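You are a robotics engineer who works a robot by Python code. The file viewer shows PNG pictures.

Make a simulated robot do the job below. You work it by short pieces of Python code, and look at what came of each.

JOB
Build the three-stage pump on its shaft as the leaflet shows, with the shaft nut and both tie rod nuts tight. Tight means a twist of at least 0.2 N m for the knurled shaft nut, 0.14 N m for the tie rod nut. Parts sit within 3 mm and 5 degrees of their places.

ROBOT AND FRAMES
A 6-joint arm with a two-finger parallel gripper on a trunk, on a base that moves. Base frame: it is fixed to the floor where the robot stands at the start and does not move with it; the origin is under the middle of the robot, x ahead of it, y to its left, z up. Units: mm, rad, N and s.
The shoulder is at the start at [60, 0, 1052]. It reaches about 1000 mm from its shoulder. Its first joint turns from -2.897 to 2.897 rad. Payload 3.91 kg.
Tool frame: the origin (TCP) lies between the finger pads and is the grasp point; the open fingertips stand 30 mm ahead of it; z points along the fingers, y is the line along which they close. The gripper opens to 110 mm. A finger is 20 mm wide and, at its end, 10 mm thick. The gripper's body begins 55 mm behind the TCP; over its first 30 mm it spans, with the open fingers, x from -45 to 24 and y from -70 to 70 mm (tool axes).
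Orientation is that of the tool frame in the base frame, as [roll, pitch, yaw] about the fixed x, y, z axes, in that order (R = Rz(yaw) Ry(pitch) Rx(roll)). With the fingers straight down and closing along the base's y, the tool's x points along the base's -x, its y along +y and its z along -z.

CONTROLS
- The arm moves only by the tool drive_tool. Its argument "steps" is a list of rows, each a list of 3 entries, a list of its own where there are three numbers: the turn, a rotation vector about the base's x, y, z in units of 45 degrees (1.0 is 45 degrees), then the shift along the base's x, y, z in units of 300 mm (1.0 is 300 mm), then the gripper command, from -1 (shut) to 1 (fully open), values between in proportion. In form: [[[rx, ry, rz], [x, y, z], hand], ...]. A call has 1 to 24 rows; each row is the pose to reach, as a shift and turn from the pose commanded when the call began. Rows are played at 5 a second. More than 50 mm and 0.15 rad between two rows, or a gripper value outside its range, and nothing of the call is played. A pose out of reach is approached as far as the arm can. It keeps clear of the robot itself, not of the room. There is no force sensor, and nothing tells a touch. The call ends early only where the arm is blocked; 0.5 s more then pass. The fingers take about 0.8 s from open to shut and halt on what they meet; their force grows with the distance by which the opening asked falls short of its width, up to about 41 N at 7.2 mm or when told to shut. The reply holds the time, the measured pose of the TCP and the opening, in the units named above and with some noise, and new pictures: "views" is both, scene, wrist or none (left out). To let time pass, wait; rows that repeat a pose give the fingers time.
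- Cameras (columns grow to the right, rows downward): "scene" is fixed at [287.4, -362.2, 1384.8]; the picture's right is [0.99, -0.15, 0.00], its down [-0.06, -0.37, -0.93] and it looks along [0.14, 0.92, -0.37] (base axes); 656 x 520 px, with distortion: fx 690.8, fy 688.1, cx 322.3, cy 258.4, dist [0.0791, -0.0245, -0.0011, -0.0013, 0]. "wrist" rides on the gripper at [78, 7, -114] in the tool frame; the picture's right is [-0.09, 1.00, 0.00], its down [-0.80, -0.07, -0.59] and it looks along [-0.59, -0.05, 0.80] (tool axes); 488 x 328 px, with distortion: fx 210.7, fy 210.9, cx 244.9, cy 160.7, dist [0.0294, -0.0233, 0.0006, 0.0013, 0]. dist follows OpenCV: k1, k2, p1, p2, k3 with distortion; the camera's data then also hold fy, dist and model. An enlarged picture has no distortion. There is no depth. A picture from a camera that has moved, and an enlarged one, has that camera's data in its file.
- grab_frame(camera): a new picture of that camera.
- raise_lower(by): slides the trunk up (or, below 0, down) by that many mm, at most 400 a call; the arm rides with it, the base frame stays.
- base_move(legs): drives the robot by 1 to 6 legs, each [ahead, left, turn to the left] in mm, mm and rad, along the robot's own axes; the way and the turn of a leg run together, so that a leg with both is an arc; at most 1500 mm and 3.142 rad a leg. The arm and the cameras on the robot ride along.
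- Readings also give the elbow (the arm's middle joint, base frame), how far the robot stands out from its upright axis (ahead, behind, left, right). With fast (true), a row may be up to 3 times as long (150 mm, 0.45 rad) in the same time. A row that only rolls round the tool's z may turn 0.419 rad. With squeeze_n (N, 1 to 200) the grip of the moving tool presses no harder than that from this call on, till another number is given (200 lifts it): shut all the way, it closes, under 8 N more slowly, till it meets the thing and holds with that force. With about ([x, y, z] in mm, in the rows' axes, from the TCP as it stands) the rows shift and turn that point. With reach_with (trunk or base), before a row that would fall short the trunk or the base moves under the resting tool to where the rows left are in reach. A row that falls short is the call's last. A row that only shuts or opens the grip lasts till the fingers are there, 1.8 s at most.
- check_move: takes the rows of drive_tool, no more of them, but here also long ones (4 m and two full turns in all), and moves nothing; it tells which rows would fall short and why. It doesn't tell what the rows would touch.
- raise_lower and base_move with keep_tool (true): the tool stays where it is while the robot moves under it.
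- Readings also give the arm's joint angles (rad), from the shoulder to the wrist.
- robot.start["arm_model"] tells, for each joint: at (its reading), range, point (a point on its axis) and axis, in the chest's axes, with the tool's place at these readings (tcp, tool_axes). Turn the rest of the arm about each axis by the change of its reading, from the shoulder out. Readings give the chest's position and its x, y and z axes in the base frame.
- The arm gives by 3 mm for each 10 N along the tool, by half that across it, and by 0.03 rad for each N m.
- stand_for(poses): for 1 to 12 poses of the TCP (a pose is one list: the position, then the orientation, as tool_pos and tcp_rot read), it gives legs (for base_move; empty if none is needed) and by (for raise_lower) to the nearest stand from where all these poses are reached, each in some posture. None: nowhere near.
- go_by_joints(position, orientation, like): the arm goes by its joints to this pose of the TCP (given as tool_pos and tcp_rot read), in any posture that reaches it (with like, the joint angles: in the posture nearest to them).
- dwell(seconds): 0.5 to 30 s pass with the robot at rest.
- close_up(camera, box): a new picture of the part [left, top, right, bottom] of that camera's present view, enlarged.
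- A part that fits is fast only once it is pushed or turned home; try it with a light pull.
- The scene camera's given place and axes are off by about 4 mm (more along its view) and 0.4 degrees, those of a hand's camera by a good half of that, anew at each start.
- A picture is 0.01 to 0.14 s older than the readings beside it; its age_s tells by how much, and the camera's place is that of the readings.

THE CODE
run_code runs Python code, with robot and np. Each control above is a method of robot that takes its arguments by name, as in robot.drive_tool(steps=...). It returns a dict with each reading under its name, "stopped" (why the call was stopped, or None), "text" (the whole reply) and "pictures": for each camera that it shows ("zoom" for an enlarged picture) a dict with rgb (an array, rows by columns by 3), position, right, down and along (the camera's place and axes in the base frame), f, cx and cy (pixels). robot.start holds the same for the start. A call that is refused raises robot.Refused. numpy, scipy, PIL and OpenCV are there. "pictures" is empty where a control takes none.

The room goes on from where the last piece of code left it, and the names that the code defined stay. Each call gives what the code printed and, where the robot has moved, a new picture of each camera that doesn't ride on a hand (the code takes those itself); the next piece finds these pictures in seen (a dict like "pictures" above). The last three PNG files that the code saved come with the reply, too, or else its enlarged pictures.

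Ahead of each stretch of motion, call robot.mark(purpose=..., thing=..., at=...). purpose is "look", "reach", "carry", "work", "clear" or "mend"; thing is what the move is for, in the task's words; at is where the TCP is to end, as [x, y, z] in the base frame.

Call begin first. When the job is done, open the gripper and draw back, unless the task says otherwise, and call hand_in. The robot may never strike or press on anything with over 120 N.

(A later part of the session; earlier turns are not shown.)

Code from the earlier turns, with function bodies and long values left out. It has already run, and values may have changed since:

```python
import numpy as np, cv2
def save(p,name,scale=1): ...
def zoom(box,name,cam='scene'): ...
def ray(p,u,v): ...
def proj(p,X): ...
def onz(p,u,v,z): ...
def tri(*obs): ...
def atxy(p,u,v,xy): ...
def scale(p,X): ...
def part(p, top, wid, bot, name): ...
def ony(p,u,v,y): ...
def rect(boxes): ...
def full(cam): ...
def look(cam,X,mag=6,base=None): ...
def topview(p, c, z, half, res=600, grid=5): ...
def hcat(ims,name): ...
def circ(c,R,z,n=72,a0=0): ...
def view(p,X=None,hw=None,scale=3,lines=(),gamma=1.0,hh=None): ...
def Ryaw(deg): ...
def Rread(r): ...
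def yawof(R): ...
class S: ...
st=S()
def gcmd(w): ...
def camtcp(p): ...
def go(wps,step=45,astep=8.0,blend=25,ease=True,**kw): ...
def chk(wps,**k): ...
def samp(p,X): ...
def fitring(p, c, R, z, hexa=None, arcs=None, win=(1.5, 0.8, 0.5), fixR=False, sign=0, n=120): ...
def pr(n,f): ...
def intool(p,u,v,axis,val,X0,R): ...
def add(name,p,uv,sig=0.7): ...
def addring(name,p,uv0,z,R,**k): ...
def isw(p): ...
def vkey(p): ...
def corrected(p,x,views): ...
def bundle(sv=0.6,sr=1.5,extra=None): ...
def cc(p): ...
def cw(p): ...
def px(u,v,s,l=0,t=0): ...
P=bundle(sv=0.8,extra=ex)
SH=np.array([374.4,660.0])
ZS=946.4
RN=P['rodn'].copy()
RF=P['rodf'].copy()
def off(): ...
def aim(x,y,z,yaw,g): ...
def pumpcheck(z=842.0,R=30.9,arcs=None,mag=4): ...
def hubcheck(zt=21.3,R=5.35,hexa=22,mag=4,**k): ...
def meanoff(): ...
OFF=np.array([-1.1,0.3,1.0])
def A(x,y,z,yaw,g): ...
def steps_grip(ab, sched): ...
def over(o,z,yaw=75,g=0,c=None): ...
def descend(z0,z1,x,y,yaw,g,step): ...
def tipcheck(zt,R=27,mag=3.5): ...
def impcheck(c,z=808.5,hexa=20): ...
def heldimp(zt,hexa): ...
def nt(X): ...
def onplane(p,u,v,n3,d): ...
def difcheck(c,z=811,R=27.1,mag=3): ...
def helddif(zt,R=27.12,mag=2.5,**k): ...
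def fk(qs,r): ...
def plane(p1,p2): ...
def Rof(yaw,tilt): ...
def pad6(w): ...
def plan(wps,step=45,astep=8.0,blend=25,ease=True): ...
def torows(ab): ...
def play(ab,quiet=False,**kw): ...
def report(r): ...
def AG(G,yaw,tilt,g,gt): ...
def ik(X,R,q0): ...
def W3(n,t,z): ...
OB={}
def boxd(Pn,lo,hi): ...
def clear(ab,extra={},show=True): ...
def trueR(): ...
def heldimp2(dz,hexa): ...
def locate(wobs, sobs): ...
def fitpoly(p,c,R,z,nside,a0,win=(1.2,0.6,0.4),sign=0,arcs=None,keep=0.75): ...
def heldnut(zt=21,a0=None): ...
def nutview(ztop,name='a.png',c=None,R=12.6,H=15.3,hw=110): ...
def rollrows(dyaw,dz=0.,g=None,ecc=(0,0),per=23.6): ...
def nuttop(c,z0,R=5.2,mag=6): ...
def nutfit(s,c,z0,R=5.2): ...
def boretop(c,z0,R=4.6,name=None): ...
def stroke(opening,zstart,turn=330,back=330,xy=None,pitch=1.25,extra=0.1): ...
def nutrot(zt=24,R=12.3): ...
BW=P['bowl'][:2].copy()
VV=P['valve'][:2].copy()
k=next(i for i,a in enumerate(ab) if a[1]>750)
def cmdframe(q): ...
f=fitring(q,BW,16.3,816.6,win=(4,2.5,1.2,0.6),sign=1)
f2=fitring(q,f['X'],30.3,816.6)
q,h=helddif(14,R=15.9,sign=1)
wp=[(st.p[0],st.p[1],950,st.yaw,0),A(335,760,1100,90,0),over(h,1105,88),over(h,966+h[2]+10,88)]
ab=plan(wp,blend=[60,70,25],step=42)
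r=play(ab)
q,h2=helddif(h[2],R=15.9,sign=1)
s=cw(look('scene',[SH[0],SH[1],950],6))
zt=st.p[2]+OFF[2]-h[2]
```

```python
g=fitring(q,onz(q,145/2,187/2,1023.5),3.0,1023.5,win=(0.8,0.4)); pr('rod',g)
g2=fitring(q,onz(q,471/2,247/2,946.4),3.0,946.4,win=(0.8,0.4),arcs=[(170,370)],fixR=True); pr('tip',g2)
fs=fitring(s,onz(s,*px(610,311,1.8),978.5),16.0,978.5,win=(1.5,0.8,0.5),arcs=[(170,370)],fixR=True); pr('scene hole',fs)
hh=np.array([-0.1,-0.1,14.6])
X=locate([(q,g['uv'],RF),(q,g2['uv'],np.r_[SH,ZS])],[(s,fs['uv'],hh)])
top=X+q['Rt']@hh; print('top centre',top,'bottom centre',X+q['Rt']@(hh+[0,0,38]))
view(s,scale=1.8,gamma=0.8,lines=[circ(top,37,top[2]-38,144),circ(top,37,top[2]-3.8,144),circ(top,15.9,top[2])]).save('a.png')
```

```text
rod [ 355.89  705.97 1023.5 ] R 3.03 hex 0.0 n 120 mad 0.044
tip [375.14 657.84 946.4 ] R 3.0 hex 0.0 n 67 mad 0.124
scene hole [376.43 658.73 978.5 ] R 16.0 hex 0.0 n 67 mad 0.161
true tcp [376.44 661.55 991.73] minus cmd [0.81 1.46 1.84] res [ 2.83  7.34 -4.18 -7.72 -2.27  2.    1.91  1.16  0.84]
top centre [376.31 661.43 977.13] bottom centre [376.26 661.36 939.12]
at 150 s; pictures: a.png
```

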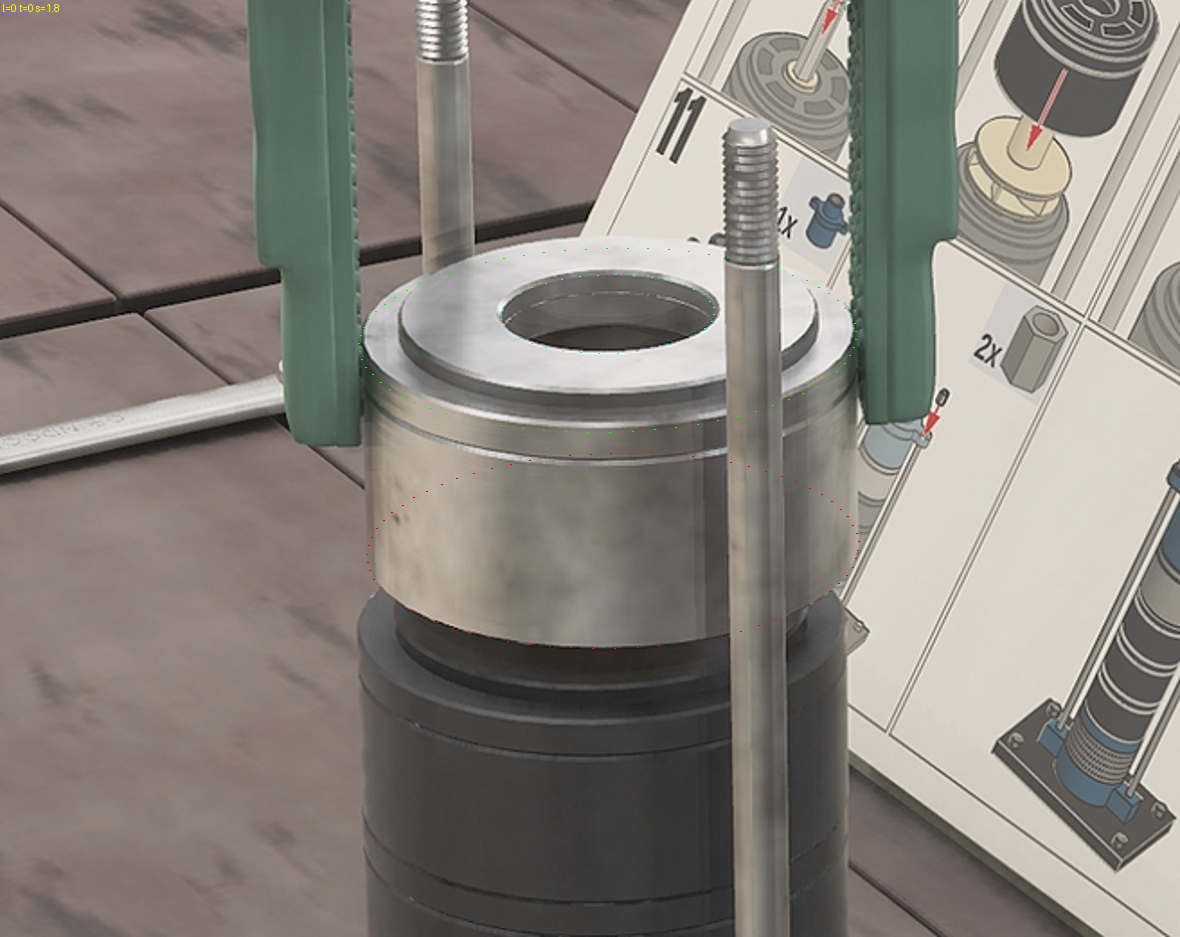

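```python
t1=cw(look('wrist',[SH[0],SH[1],ZS],6,base=st.w)); t2=cw(look('wrist',RF,6,base=st.w))
d=X-q['tcp']
hcat([topview(t1,SH,ZS,16,640),topview(t2,RF,RF[2],8,640)],'b.png')
print(q['tcp'],d,onz(q,471/2,247/2,946.4))
f=fitpoly(t1,SH+[0.5,-1],12.3,946.6,12,24,arcs=[(200,340)]); pr('nut outline',f)
```

```text
[376.99 660.9  992.95] [-0.55  0.65 -1.22] [374.99 658.67 946.4 ]
nut outline [374.84 659.71 946.6 ] R 12.63 hex 19.5 n 53 mad 0.02
at 150 s; pictures: b.png
```

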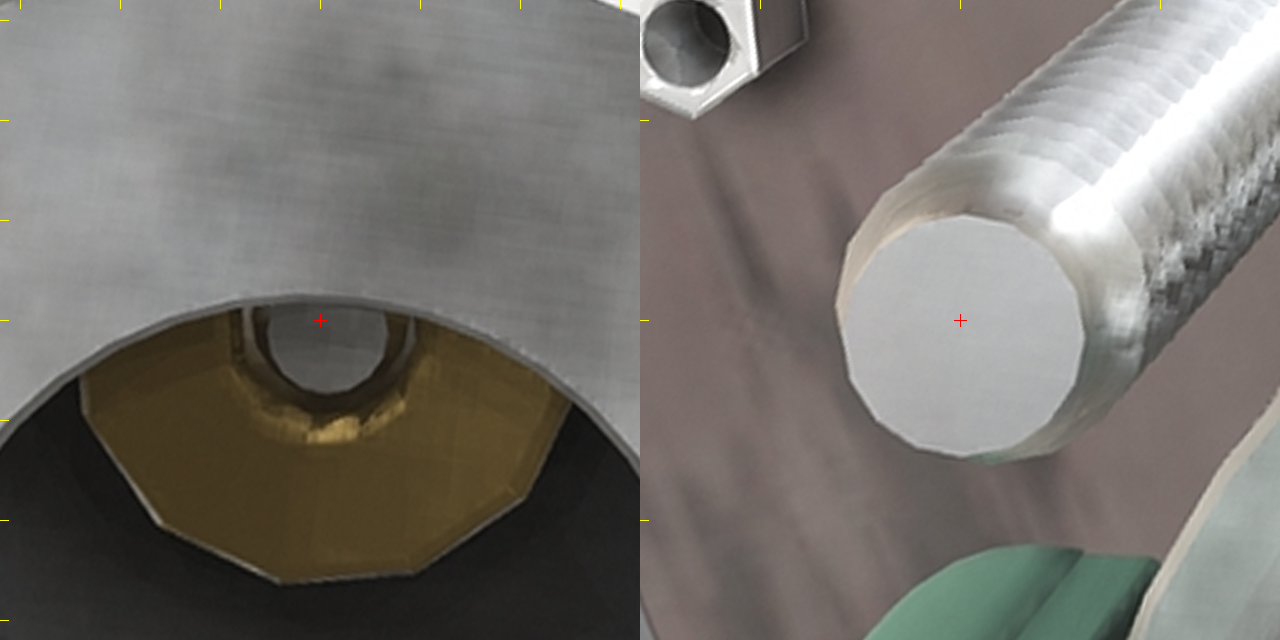

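```python
X=locate([(q,g['uv'],RF),(t1,proj(t1,[374.75,659.3,ZS])[0],np.r_[SH,ZS])],[(s,fs['uv'],hh)])
bot=X+q['Rt']@(hh+[0,0,38]); print('bottom centre',bot)
e=SH-bot[:2]; drop=bot[2]-928.0+0.5
x,y,z=st.p[0]+e[0],st.p[1]+e[1],st.p[2]
r=play([np.array([x,y,z-dz_,st.yaw,0]) for dz_ in (1,3.5,6,8,10,drop)])
s=cw(look('scene',[SH[0],SH[1],945],6))
view(s,scale=1.8,gamma=0.8,lines=[circ(SH,37,928.6,144),circ(SH,37,962.2,144),circ(SH,15.9,966)]).save('a.png')
```

```text
true tcp [376.63 661.05 992.14] minus cmd [1.01 0.96 2.26] res [ 0.51  1.17 -0.82 -1.25 -0.76  0.55  2.11  0.66  1.26]
bottom centre [376.45 660.87 939.54]
t 151.3 cmd [373.57 659.22 977.84] 88.2 | read-cmd [-0.17  2.68  4.46] [-0.35 -0.19 -0.36] | cam-cmd [-0.3   0.58  3.68] [-0.19 -0.23 -0.18] | grip 73.3 q [-0.464, 0.571, 0.0, 1.634, 0.005, 0.934, 2.445]
at 151 s; pictures: scene, a.png
```

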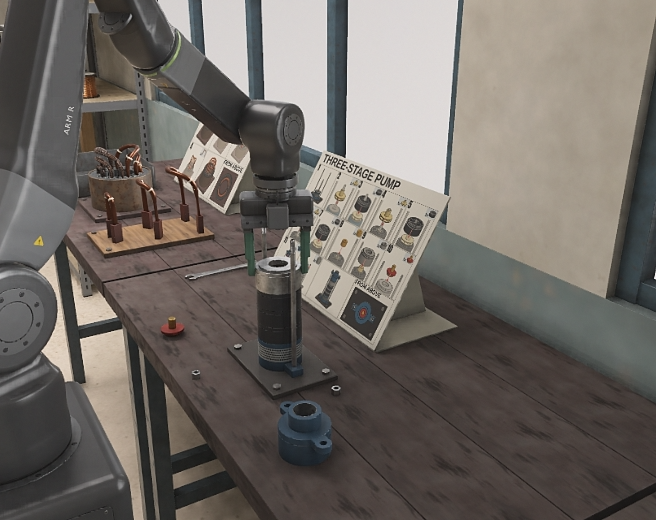

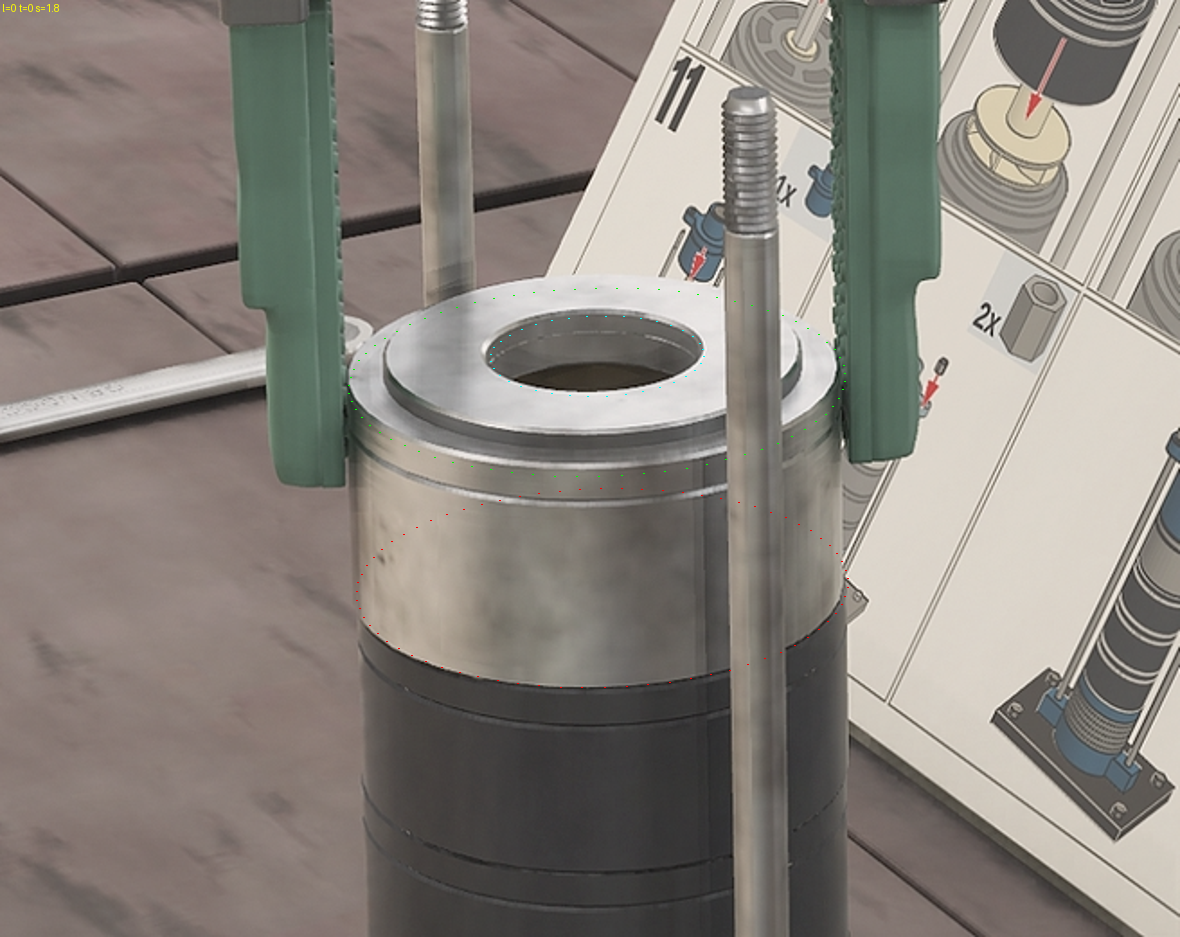

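```python
OFF=np.array([-0.5,0.7,1.9])
wp=[(st.p[0],st.p[1],1075,st.yaw,86),A(230,775,1010,110,36),A(VV[0],VV[1],930,112,36),A(VV[0],VV[1],862,112,36)]
wp.insert(1,A(310,715,1075,98,36))
ab=plan(wp,blend=[22,40,60,40]); k=next(i for i,a in enumerate(ab) if a[2]>1060); steps_grip(ab,[(0,86),(k,36)])
clear(ab+[A(VV[0],VV[1],829,112,30)])
robot.mark(purpose='clear',thing='valve seat',at=[374.4,660,1075])
play([np.r_[st.p,st.yaw,86.]],quiet=True)
robot.mark(purpose='reach',thing='valve',at=[float(VV[0]),float(VV[1]),829])
r=play(ab)
q=cmdframe(cw(look('wrist',[VV[0],VV[1],800],4,base=st.w))); save(q,'b.png',2)
f=fitring(q,VV,5.9,811,win=(2.5,1.2,0.6)); pr('stem',f)
f2=fitring(q,f['X'],20.9,791,win=(2,1,0.5),arcs=[(160,420)]); pr('disc',f2)
s=cw(look('scene',[SH[0],SH[1],945],6))
view(s,scale=1.6,gamma=0.8,lines=[circ(SH,37,928.6,144),circ(SH,37,963.2,144),circ(SH,15.9,967)]).save('a.png')
```

```text
13 rows; near: {('rods', 'finger'): (np.float64(17.9), 4), ('rods', 'body'): (np.float64(26.8), 0), ('rods', 'box'): (np.float64(20.1), 0)} q min [-0.97  0.42  0.    1.53  0.01  0.6   2.44] q max [-0.46  0.88  0.    1.66  0.01  1.18  2.53]
t 155.1 cmd [189.36 804.37 860.1 ] 112.2 | read-cmd [-2.36  1.63  2.3 ] [-0.13 -0.15 -0.53] | cam-cmd [-1.04  0.77  2.28] [-0.01 -0.16 -0.45] | grip 35.7 q [-0.976, 0.813, 0.0, 1.658, 0.005, 0.663, 2.543]
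stem [189.7  804.16 811.  ] R 6.31 hex 0.0 n 120 mad 0.067
disc [189.8  803.89 791.  ] R 20.87 hex 0.0 n 87 mad 0.061
at 155 s; pictures: scene, b.png, a.png
```

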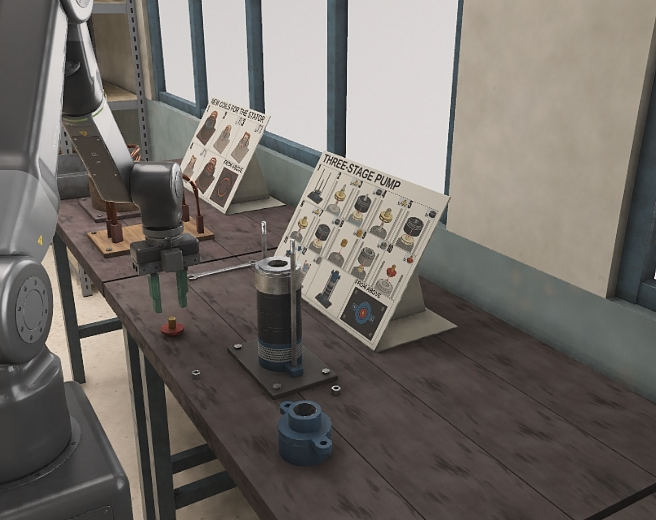

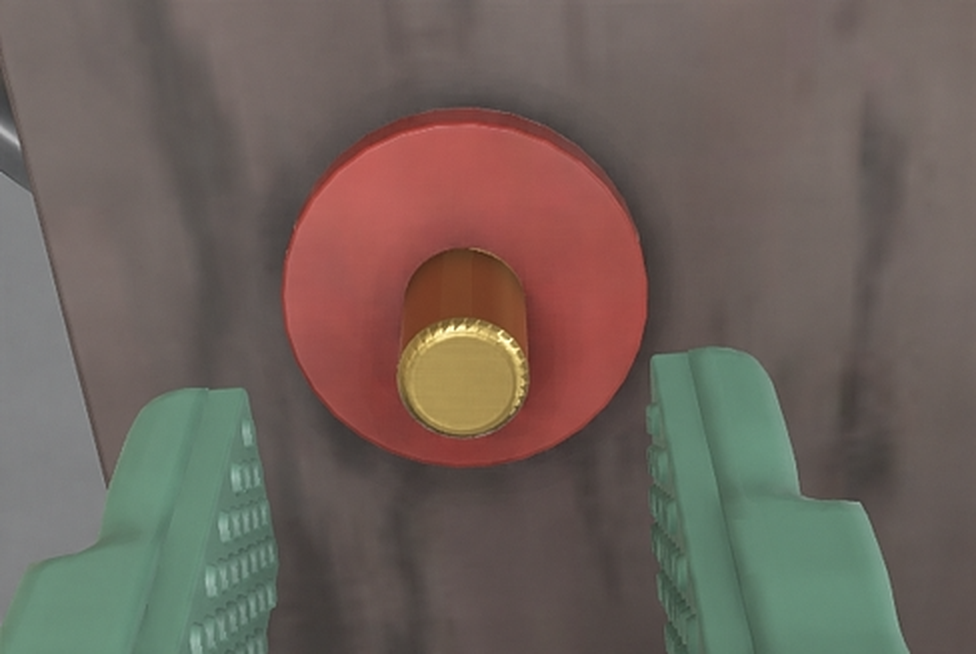

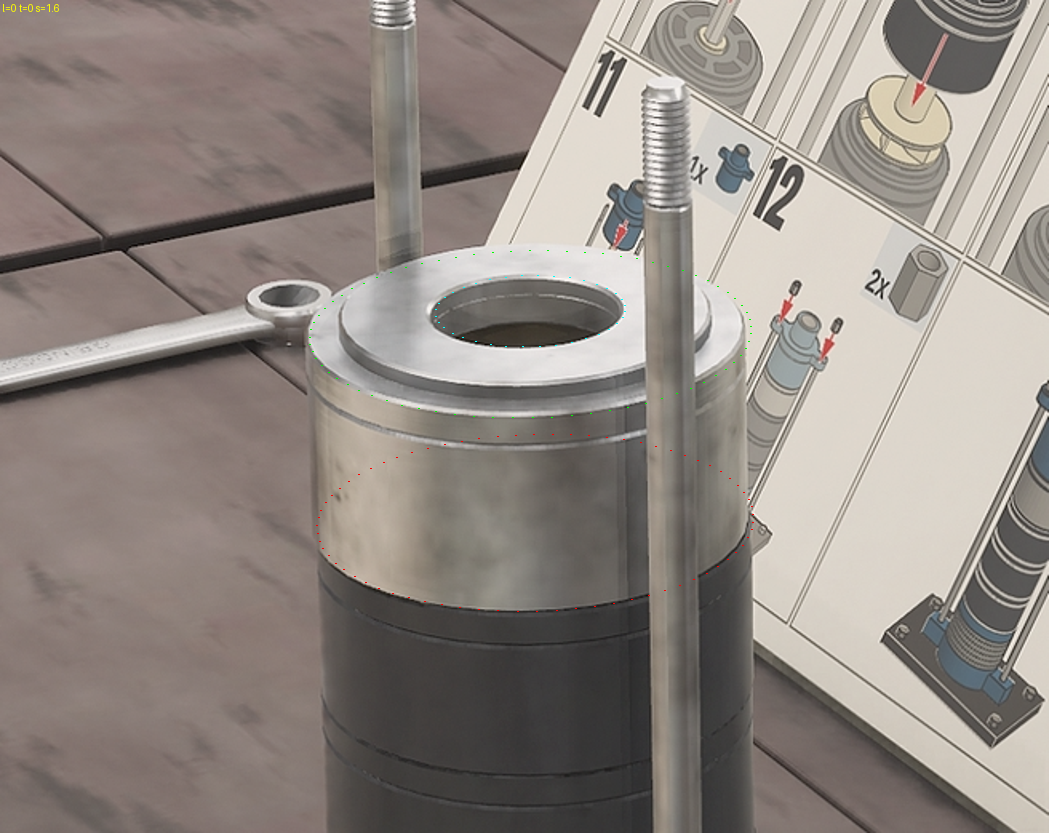

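```python
ab=plan([A(f2['X'][0],f2['X'][1],829,112,28)],step=25); steps_grip(ab,[(0,28)])
ab+=[np.r_[ab[-1][:4],0.]]
r=play(ab)
def heldvalve(zt=38):
    q=cw(look('wrist',st.p+[0,0,-zt+5],4,base=st.w)); y=yawof(q['Rt']); X=q['tcp']+q['Rt']@[0,0,zt]
    f=fitring(q,X,20.9,X[2],win=(2,1,0.5),arcs=[(y-70,y+70),(y+160,y+200)]); h=q['Rt'].T@(f['X']-q['tcp']); print('disc in tool',h,'R',f['R'],f['mad'])
    X=q['tcp']+q['Rt']@[0,0,zt-20]; f=fitring(q,X,6.2,X[2],win=(1.2,0.6)); print('stem in tool',q['Rt'].T@(f['X']-q['tcp']),f['R'],f['mad'])
    return q,h
q,h=heldvalve(); save(q,'c.png',1.5)
assert 11<r['grip_width']<15 and np.hypot(*h[:2])<2
BC=SH+[-0.4,0]
wp=[(st.p[0],st.p[1],960,st.yaw,0),A(280,720,1088,105,0),over(h,1090,100,c=BC),over(h,967.2+5+38+16,100,c=BC)]
ab=plan(wp,blend=[60,60,25],step=42)
for a in ab: print(a)
clear(ab)
robot.mark(purpose='carry',thing='valve',at=[374,660,1010])
r=play(ab)
q,h2=heldvalve()
q=cmdframe(cw(look('wrist',[SH[0],SH[1],975],3,base=st.w))); save(q,'b.png',2)
g=fitring(q,BC,30.9,967,win=(2.5,1.2,0.6),arcs=[(10,190)]); pr('spigot',g); print('spigot - valve',g['X'][:2]-(q['tcp']+q['Rt']@h2)[:2])
s=cw(look('scene',[SH[0],SH[1],985],6)); zt=st.p[2]+OFF[2]-38
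view(s,scale=1.8,gamma=0.8,lines=[circ(BC,20.9,zt,144),circ(BC,14.5,zt-12.5,144),circ(BC,15.9,967)]).save('a.png')
```

```text
t 156.7 cmd [190.3  803.19 827.1 ] 112.2 | read-cmd [-1.8   1.81  2.4 ] [-0.28 -0.08 -0.13] | cam-cmd [-0.71 -0.6   2.57] [-0.22 -0.19 -0.05] | grip 12.7 q [-0.974, 0.883, 0.0, 1.66, 0.005, 0.593, 2.531]
disc in tool [ 0.75  0.1  37.99] R 20.81 0.053
stem in tool [ 0.62 -0.33 17.99] 6.24 0.154
[190.3  803.19 843.65 112.2    0.     0.  ]
[190.3  803.19 876.76 112.2    0.     0.  ]
[191.05 802.49 918.1  112.14   0.     0.  ]
[198.7  795.38 957.98 111.55   0.     0.  ]
[214.55 780.64 993.07 110.32   0.     0.  ]
[ 235.41  761.24 1023.06  108.7     0.      0.  ]
[ 256.95  741.39 1052.27  107.04    0.      0.  ]
[ 283.57  719.62 1075.    105.23    0.      0.  ]
[ 315.86  696.6  1086.13  103.33    0.      0.  ]
[ 350.52  674.06 1087.59  101.48    0.      0.  ]
[ 374.45  658.6  1065.68  100.2     0.      0.  ]
[ 374.53  658.55 1038.09  100.2     0.      0.  ]
[ 374.53  658.55 1024.3   100.2     0.      0.  ]
13 rows; near: {('rods', 'finger'): (np.float64(33.3), 12)} q min [-0.97  0.38  0.    1.52  0.01  0.63  2.22] q max [-0.45  0.84  0.    1.66  0.01  1.22  2.53]
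t 159.7 cmd [ 374.53  658.55 1024.3 ] 100.2 | read-cmd [-0.83  1.45  2.1 ] [-0.04 -0.1  -0.16] | cam-cmd [-0.57  1.51  1.93] [ 0.14 -0.2  -0.13] | grip 12.7 q [-0.459, 0.499, 0.0, 1.588, 0.007, 1.049, 2.231]
disc in tool [ 0.7  -0.38 38.  ] R 20.77 0.071
stem in tool [-0.29 -0.29 18.  ] 6.82 0.225
spigot [372.71 659.57 967.  ] R 31.23 hex 0.0 n 60 mad 0.103
spigot - valve [-0.97 -0.4 ]
at 160 s; pictures: scene, c.png, b.png, a.png
```

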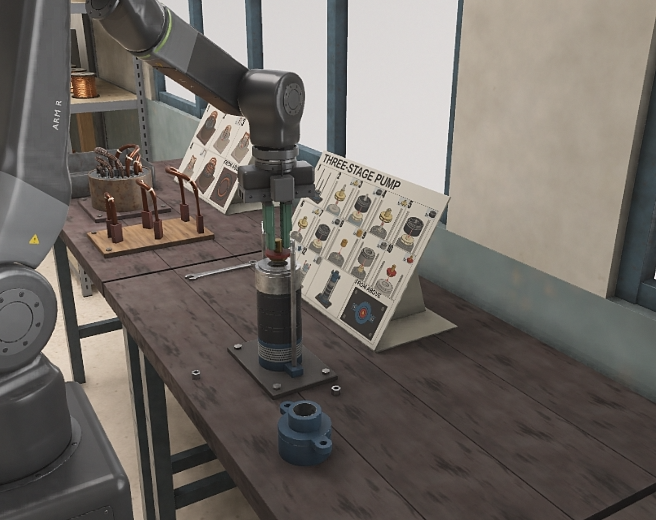

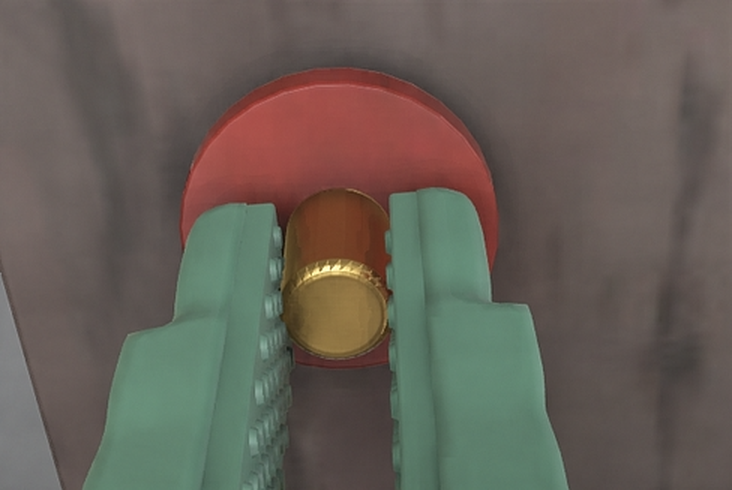

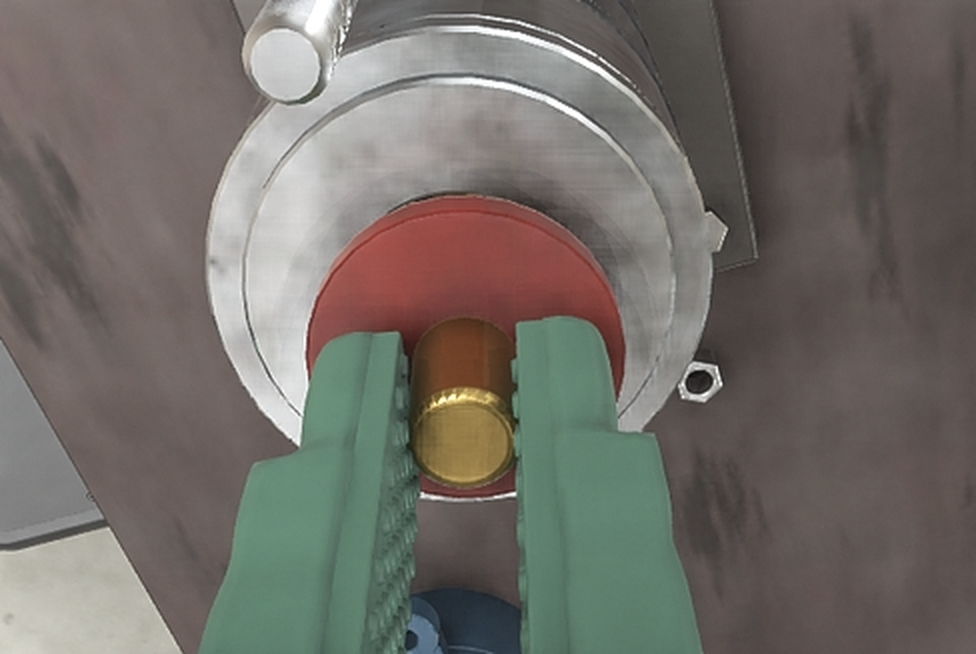

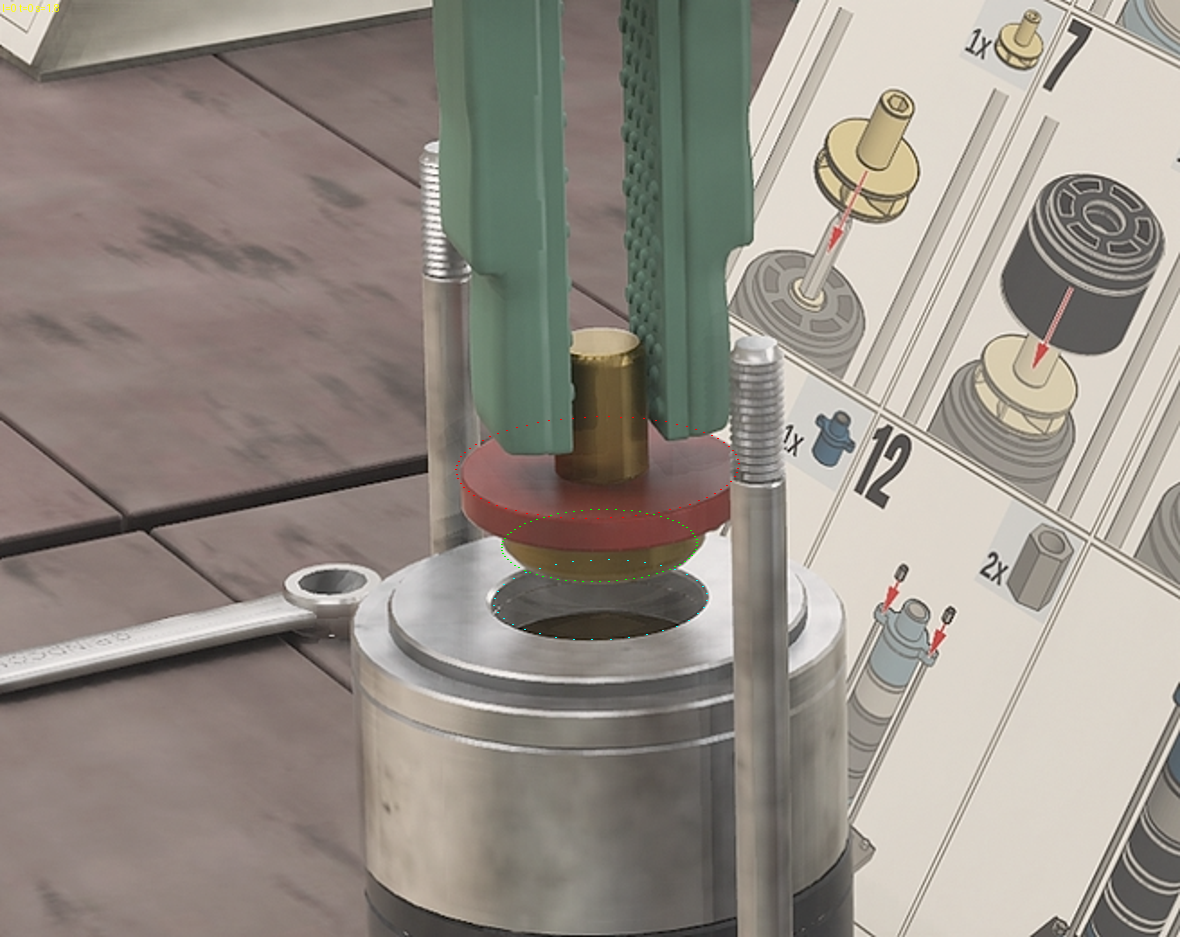

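```python
x,y,z=st.p[0]-0.8,st.p[1]-0.3,st.p[2]
r=play([np.array([x,y,z-dz_,st.yaw,0]) for dz_ in (3,8,12,15,16.6)])
s=cw(look('scene',[SH[0],SH[1],975],6))
view(s,[SH[0],SH[1],975],150,3.5,hh=120,gamma=0.8,lines=[circ(BC,20.9,972.2,144),circ(BC,20.9,967.2,144)]).save('a.png')
HD=P['head'][:2].copy()
s=cw(look('scene',[HD[0],HD[1],812],6))
view(s,scale=2,gamma=0.7,lines=[circ(HD,37,778.5,144),circ(HD,37,820.5,144),circ(HD,23,843,144),circ(P['earN'],5,821),circ(P['earN'],11,812)]).save('b.png')
```

```text
t 161.5 cmd [ 373.73  658.25 1007.7 ] 100.2 | read-cmd [-1.03  1.85  3.1 ] [-0.04 -0.1  -0.16] | cam-cmd [-0.15 -0.11  3.04] [-0.02 -0.18 -0.08] | grip 12.7 q [-0.461, 0.52, 0.0, 1.611, 0.009, 1.005, 2.231]
at 162 s; pictures: scene, a.png, b.png
```

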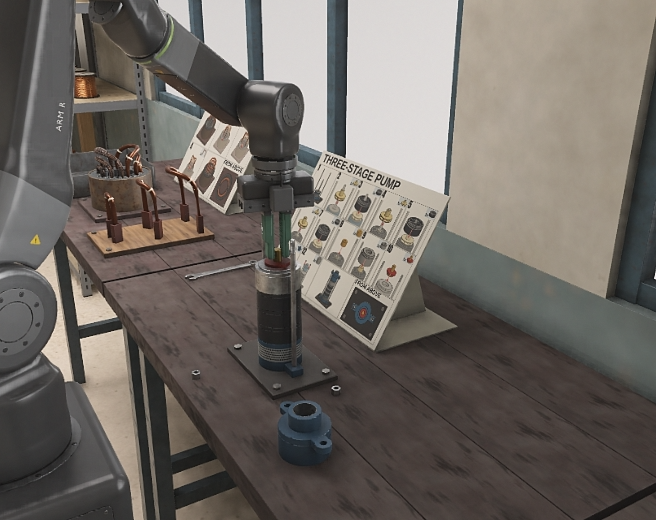

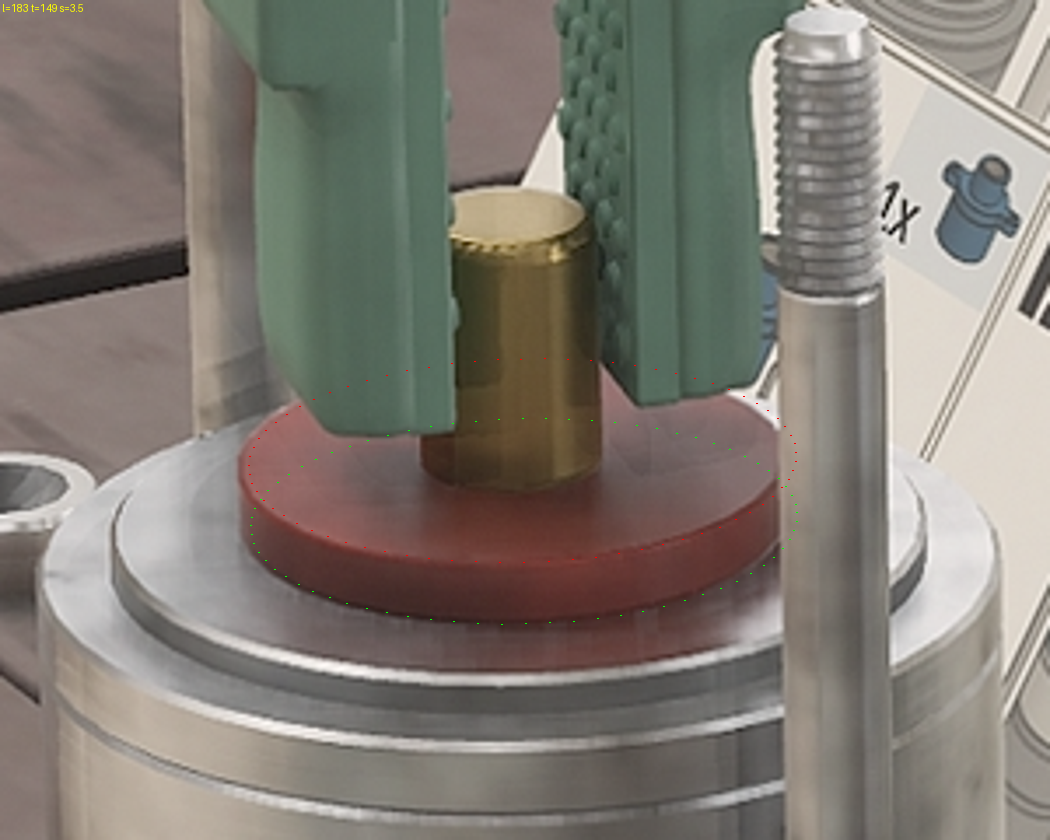

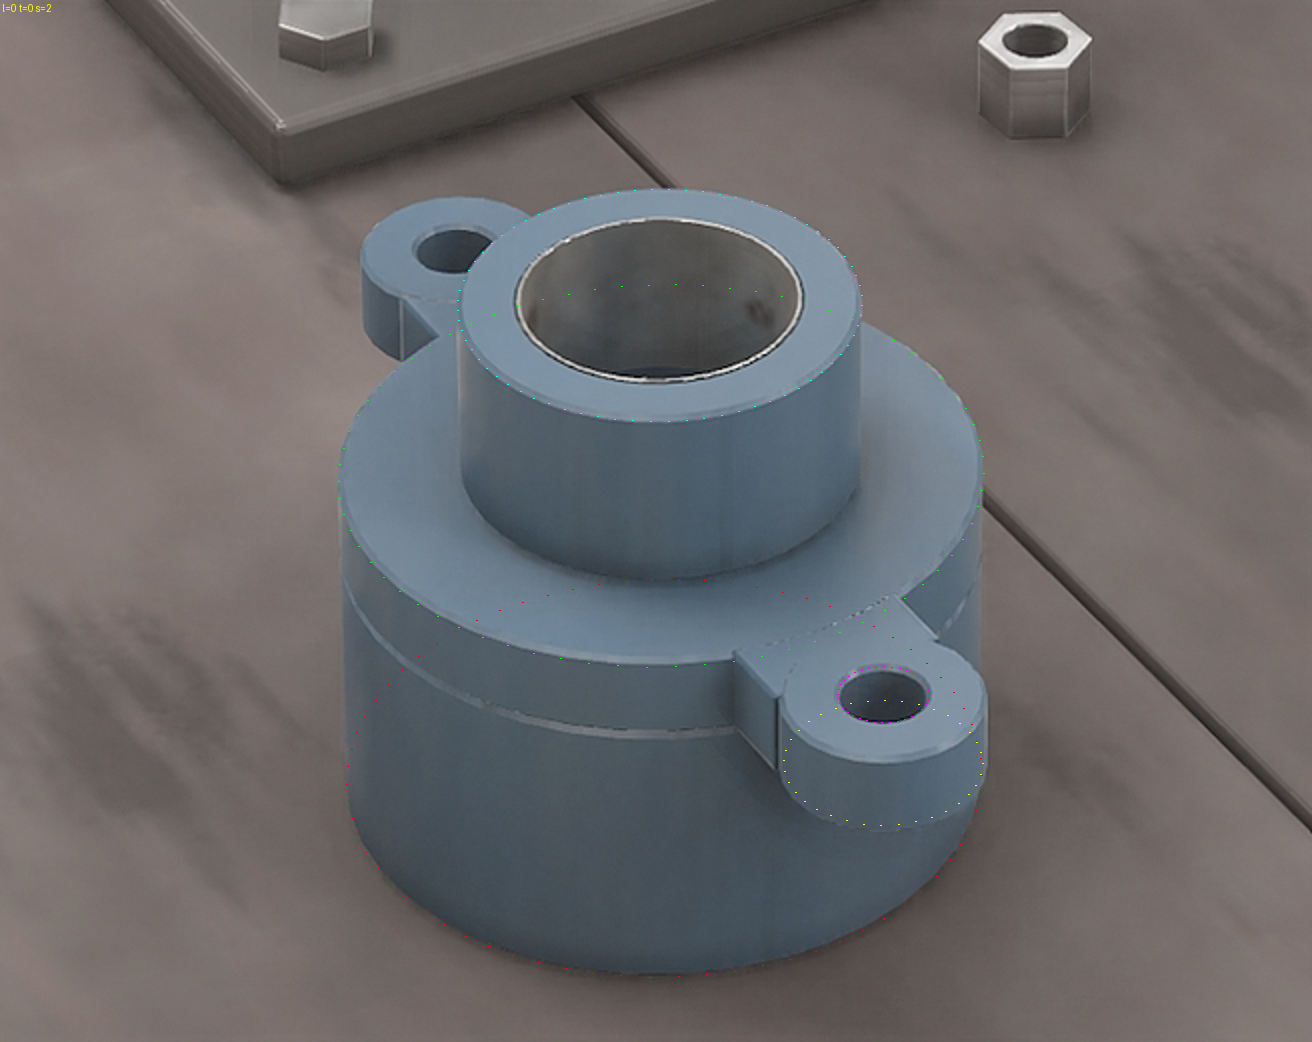

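```python
OB['stack']=np.concatenate([circ(SH,37,z,36) for z in np.arange(790,968,6.)]+[circ(SH,7,z,8) for z in (975,985,992)])
wp=[(st.p[0],st.p[1],1075,st.yaw,28),A(380,560,1075,150,64),A(HD[0],HD[1],980,202,64),A(HD[0],HD[1],893,202,64)]
ab=plan(wp,blend=[20,50,40]); k=next(i for i,a in enumerate(ab) if a[1]<580); steps_grip(ab,[(0,28),(k,64)])
clear(ab+[A(HD[0],HD[1],857.7,202,58)])
robot.mark(purpose='clear',thing='valve',at=[374,660,1075])
play([np.r_[st.p,st.yaw,28.]],quiet=True)
robot.mark(purpose='reach',thing='pump head',at=[float(HD[0]),float(HD[1]),858])
r=play(ab)
def ears(q,c,z,ang=111.9):
    d=50*np.array([np.cos(np.radians(ang)),np.sin(np.radians(ang))]); out=[]
    for sg in (-1,1):
        f=fitring(q,np.array(c[:2])+sg*d,5.3,z,win=(2.5,1.2,0.6),sign=1); pr('ear',f); out.append(f['X'])
    v=out[1]-out[0]; print('   mid',(out[0]+out[1])/2,'span',round(np.linalg.norm(v),2),'dir',round(np.degrees(np.arctan2(v[1],v[0])),2)); return out
q=cmdframe(cw(look('wrist',[HD[0],HD[1],830],2.6,base=st.w))); save(q,'b.png',2)
f=fitring(q,HD,15.9,843.7,win=(2.5,1.2,0.6)); pr('neck',f)
E_=ears(q,f['X'],821)
s=cw(look('scene',[SH[0],SH[1],975],6))
view(s,[SH[0],SH[1],975],150,3,hh=120,gamma=0.8,lines=[circ(SH,20.9,972.2,144),circ(SH,6.5,992.2)]).save('a.png')
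```

```text
19 rows; near: {('rods', 'finger'): (np.float64(16.1), 8), ('stack', 'finger'): (np.float64(5.8), 0)} q min [-0.46  0.33  0.    1.54  0.01  0.47 -0.06] q max [0.04 0.72 0.   1.96 0.02 1.18 2.23]
t 166.4 cmd [386.66 426.9  891.1 ] 202.2 | read-cmd [-2.16  0.8   2.1 ] [-0.06 -0.09 -0.16] | cam-cmd [0.3  0.71 1.42] [-0.09  0.11 -0.08] | grip 63.5 q [0.033, 0.63, 0.0, 1.953, 0.016, 0.559, -0.054]
neck [385.55 427.79 843.7 ] R 15.73 hex 0.0 n 120 mad 0.038
ear [404.05 381.33 821.  ] R 4.82 hex 0.0 n 120 mad 0.073
ear [366.7  474.32 821.  ] R 4.96 hex 0.0 n 120 mad 0.068
   mid [385.38 427.82 821.  ] span 100.21 dir 111.88
at 166 s; pictures: scene, b.png, a.png
```

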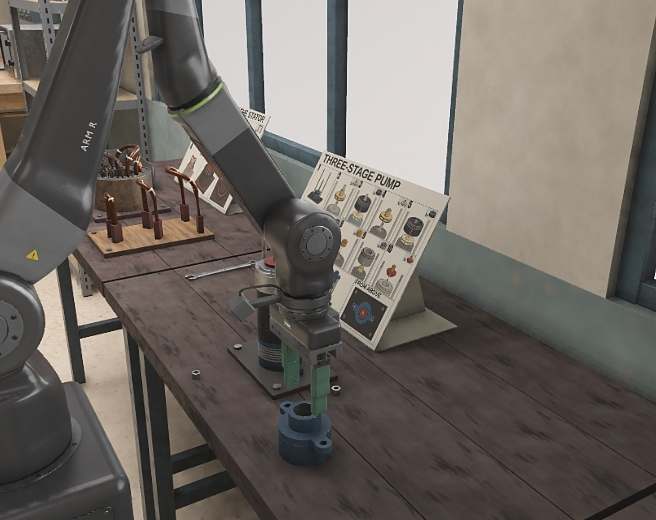

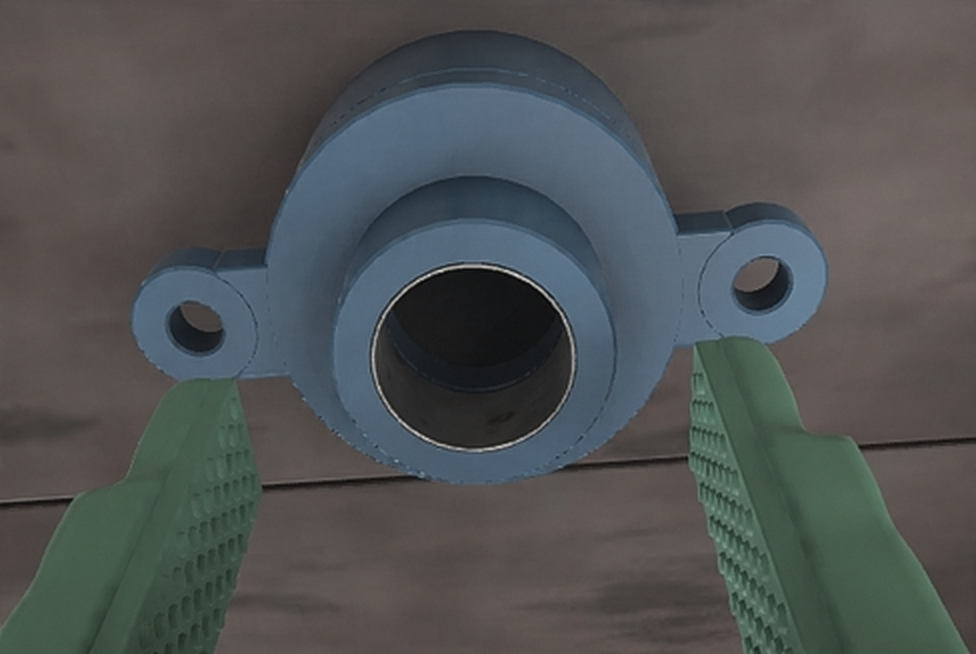

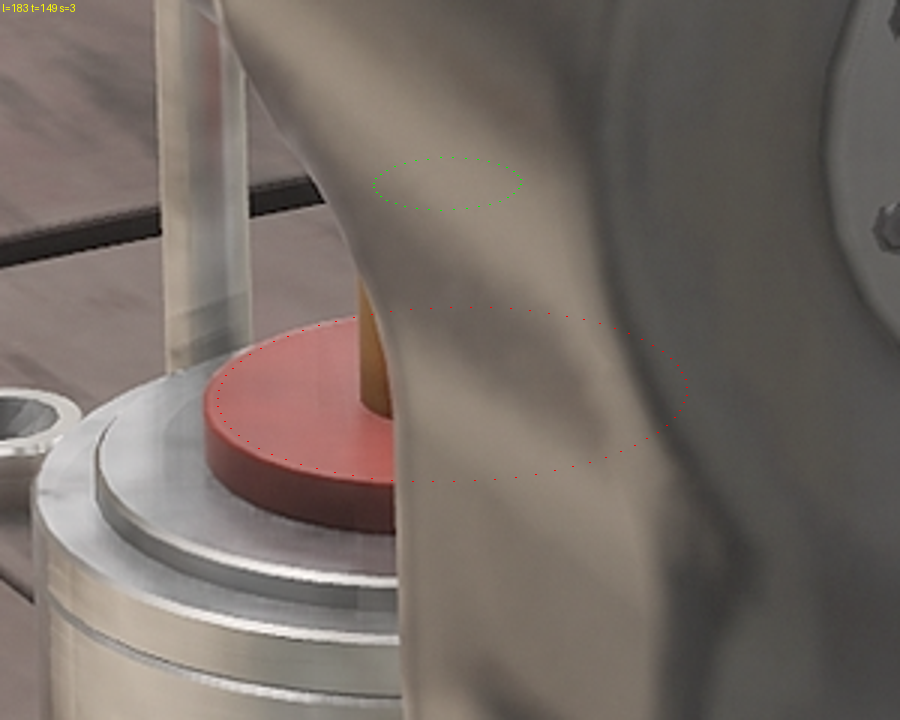

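```python
c=(E_[0]+E_[1]+f['X'])/3
ab=plan([A(c[0],c[1],857.7,201.9,57)],step=25); steps_grip(ab,[(0,57)])
ab+=[np.r_[ab[-1][:4],0.]]
r=play(ab)
def heldhead(zt=14):
    q=cw(look('wrist',st.p+[0,0,-30],2.3,base=st.w)); X=q['tcp']+q['Rt']@[0,0,zt]
    f=fitring(q,X,15.7,X[2],win=(2,1,0.5)); hn=q['Rt'].T@(f['X']-q['tcp']); print('neck in tool',hn,f['R'])
    E=ears(q,f['X'],X[2]-22.7,yawof(q['Rt'])%360-90); Et=[q['Rt'].T@(e-q['tcp']) for e in E]; print('ears in tool',Et)
    return q,hn,Et
q,hn,Et=heldhead(); save(q,'c.png',1.5)
assert 43<r['grip_width']<48 and np.hypot(*hn[:2])<2
h=(Et[0]+Et[1])/2; v=Et[1]-Et[0]; dy=np.degrees(np.arctan2(v[0],v[1])); print('ear line turned in hand',dy)
RC=(RN+RF)[:2]/2; rd=np.degrees(np.arctan2(*(RF-RN)[1::-1])); yw=rd+90-dy; print(RC,rd,yw)
wp=[(st.p[0],st.p[1],1030,st.yaw,0),A(380,545,1128,yw,0),over(h,1128,yw,c=RC),over(h,1104,yw,c=RC)]
ab=plan(wp,blend=[60,50,18],step=40)
for a in ab: print(a)
robot.mark(purpose='carry',thing='pump head',at=[374.4,660,1043])
r=play(ab)
q,hn,Et=heldhead(); save(q,'b.png',2)
s=cw(look('scene',[SH[0],SH[1],1045],5)); view(s,scale=1.8,gamma=0.8).save('a.png')
```

```text
t 168.7 cmd [385.93 427.11 855.8 ] 202.1 | read-cmd [-1.33  1.39  2.5 ] [-0.06 -0.09 -0.06] | cam-cmd [0.27 0.45 2.93] [-0.01  0.04  0.02] | grip 45.7 q [0.031, 0.724, 0.0, 1.963, 0.021, 0.454, -0.054]
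neck in tool [ 0.12 -0.15 14.  ] 15.73
ear [405.33 380.66 822.03] R 5.28 hex 0.0 n 120 mad 0.086
ear [367.32 473.8  822.03] R 4.96 hex 0.0 n 120 mad 0.11
   mid [386.33 427.23 822.03] span 100.6 dir 112.2
ears in tool [array([ -0.09, -50.66,  36.69]), array([ 0.06, 49.94, 36.71])]
ear line turned in hand 0.08367007321709745
[374.35 659.95] 111.70598478623785 201.62231471302076
[385.93 427.11 870.5  202.1    0.     0.  ]
[385.93 427.11 899.89 202.1    0.     0.  ]
[385.93 427.11 936.64 202.1    0.     0.  ]
[385.93 427.2  973.38 202.1    0.     0.  ]
[ 385.67  432.89 1009.56  202.09    0.      0.  ]
[ 384.91  449.22 1042.29  202.05    0.      0.  ]
[ 383.74  474.45 1068.82  201.99    0.      0.  ]
[ 382.42  502.84 1092.11  201.92    0.      0.  ]
[ 380.98  533.38 1112.33  201.86    0.      0.  ]
[ 379.29  568.13 1123.77  201.83    0.      0.  ]
[ 377.46  604.69 1126.1   201.82    0.      0.  ]
[ 375.61  641.39 1126.1   201.82    0.      0.  ]
[ 374.7   659.57 1114.35  201.82    0.      0.  ]
[ 374.7   659.58 1102.1   201.82    0.      0.  ]
t 171.9 cmd [ 374.7   659.58 1102.1 ] 201.8 | read-cmd [-0.4   2.02  1.7 ] [ 0.01 -0.12 -0.47] | cam-cmd [-0.76  0.45  1.79] [ 0.06 -0.05 -0.3 ] | grip 45.7 q [-0.459, 0.401, 0.0, 1.478, 0.009, 1.253, 0.461]
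neck in tool [ 0.14 -0.15 14.  ] 15.79
ear [ 392.75  613.52 1067.19] R 4.86 hex 0.0 n 120 mad 0.188
ear [ 355.78  707.1  1067.19] R 5.03 hex 0.0 n 120 mad 0.133
   mid [ 374.26  660.31 1067.19] span 100.61 dir 111.56
ears in tool [array([ -0.39, -50.19,  36.67]), array([-0.32, 50.42, 36.74])]
at 172 s; pictures: scene, c.png, b.png, a.png
```

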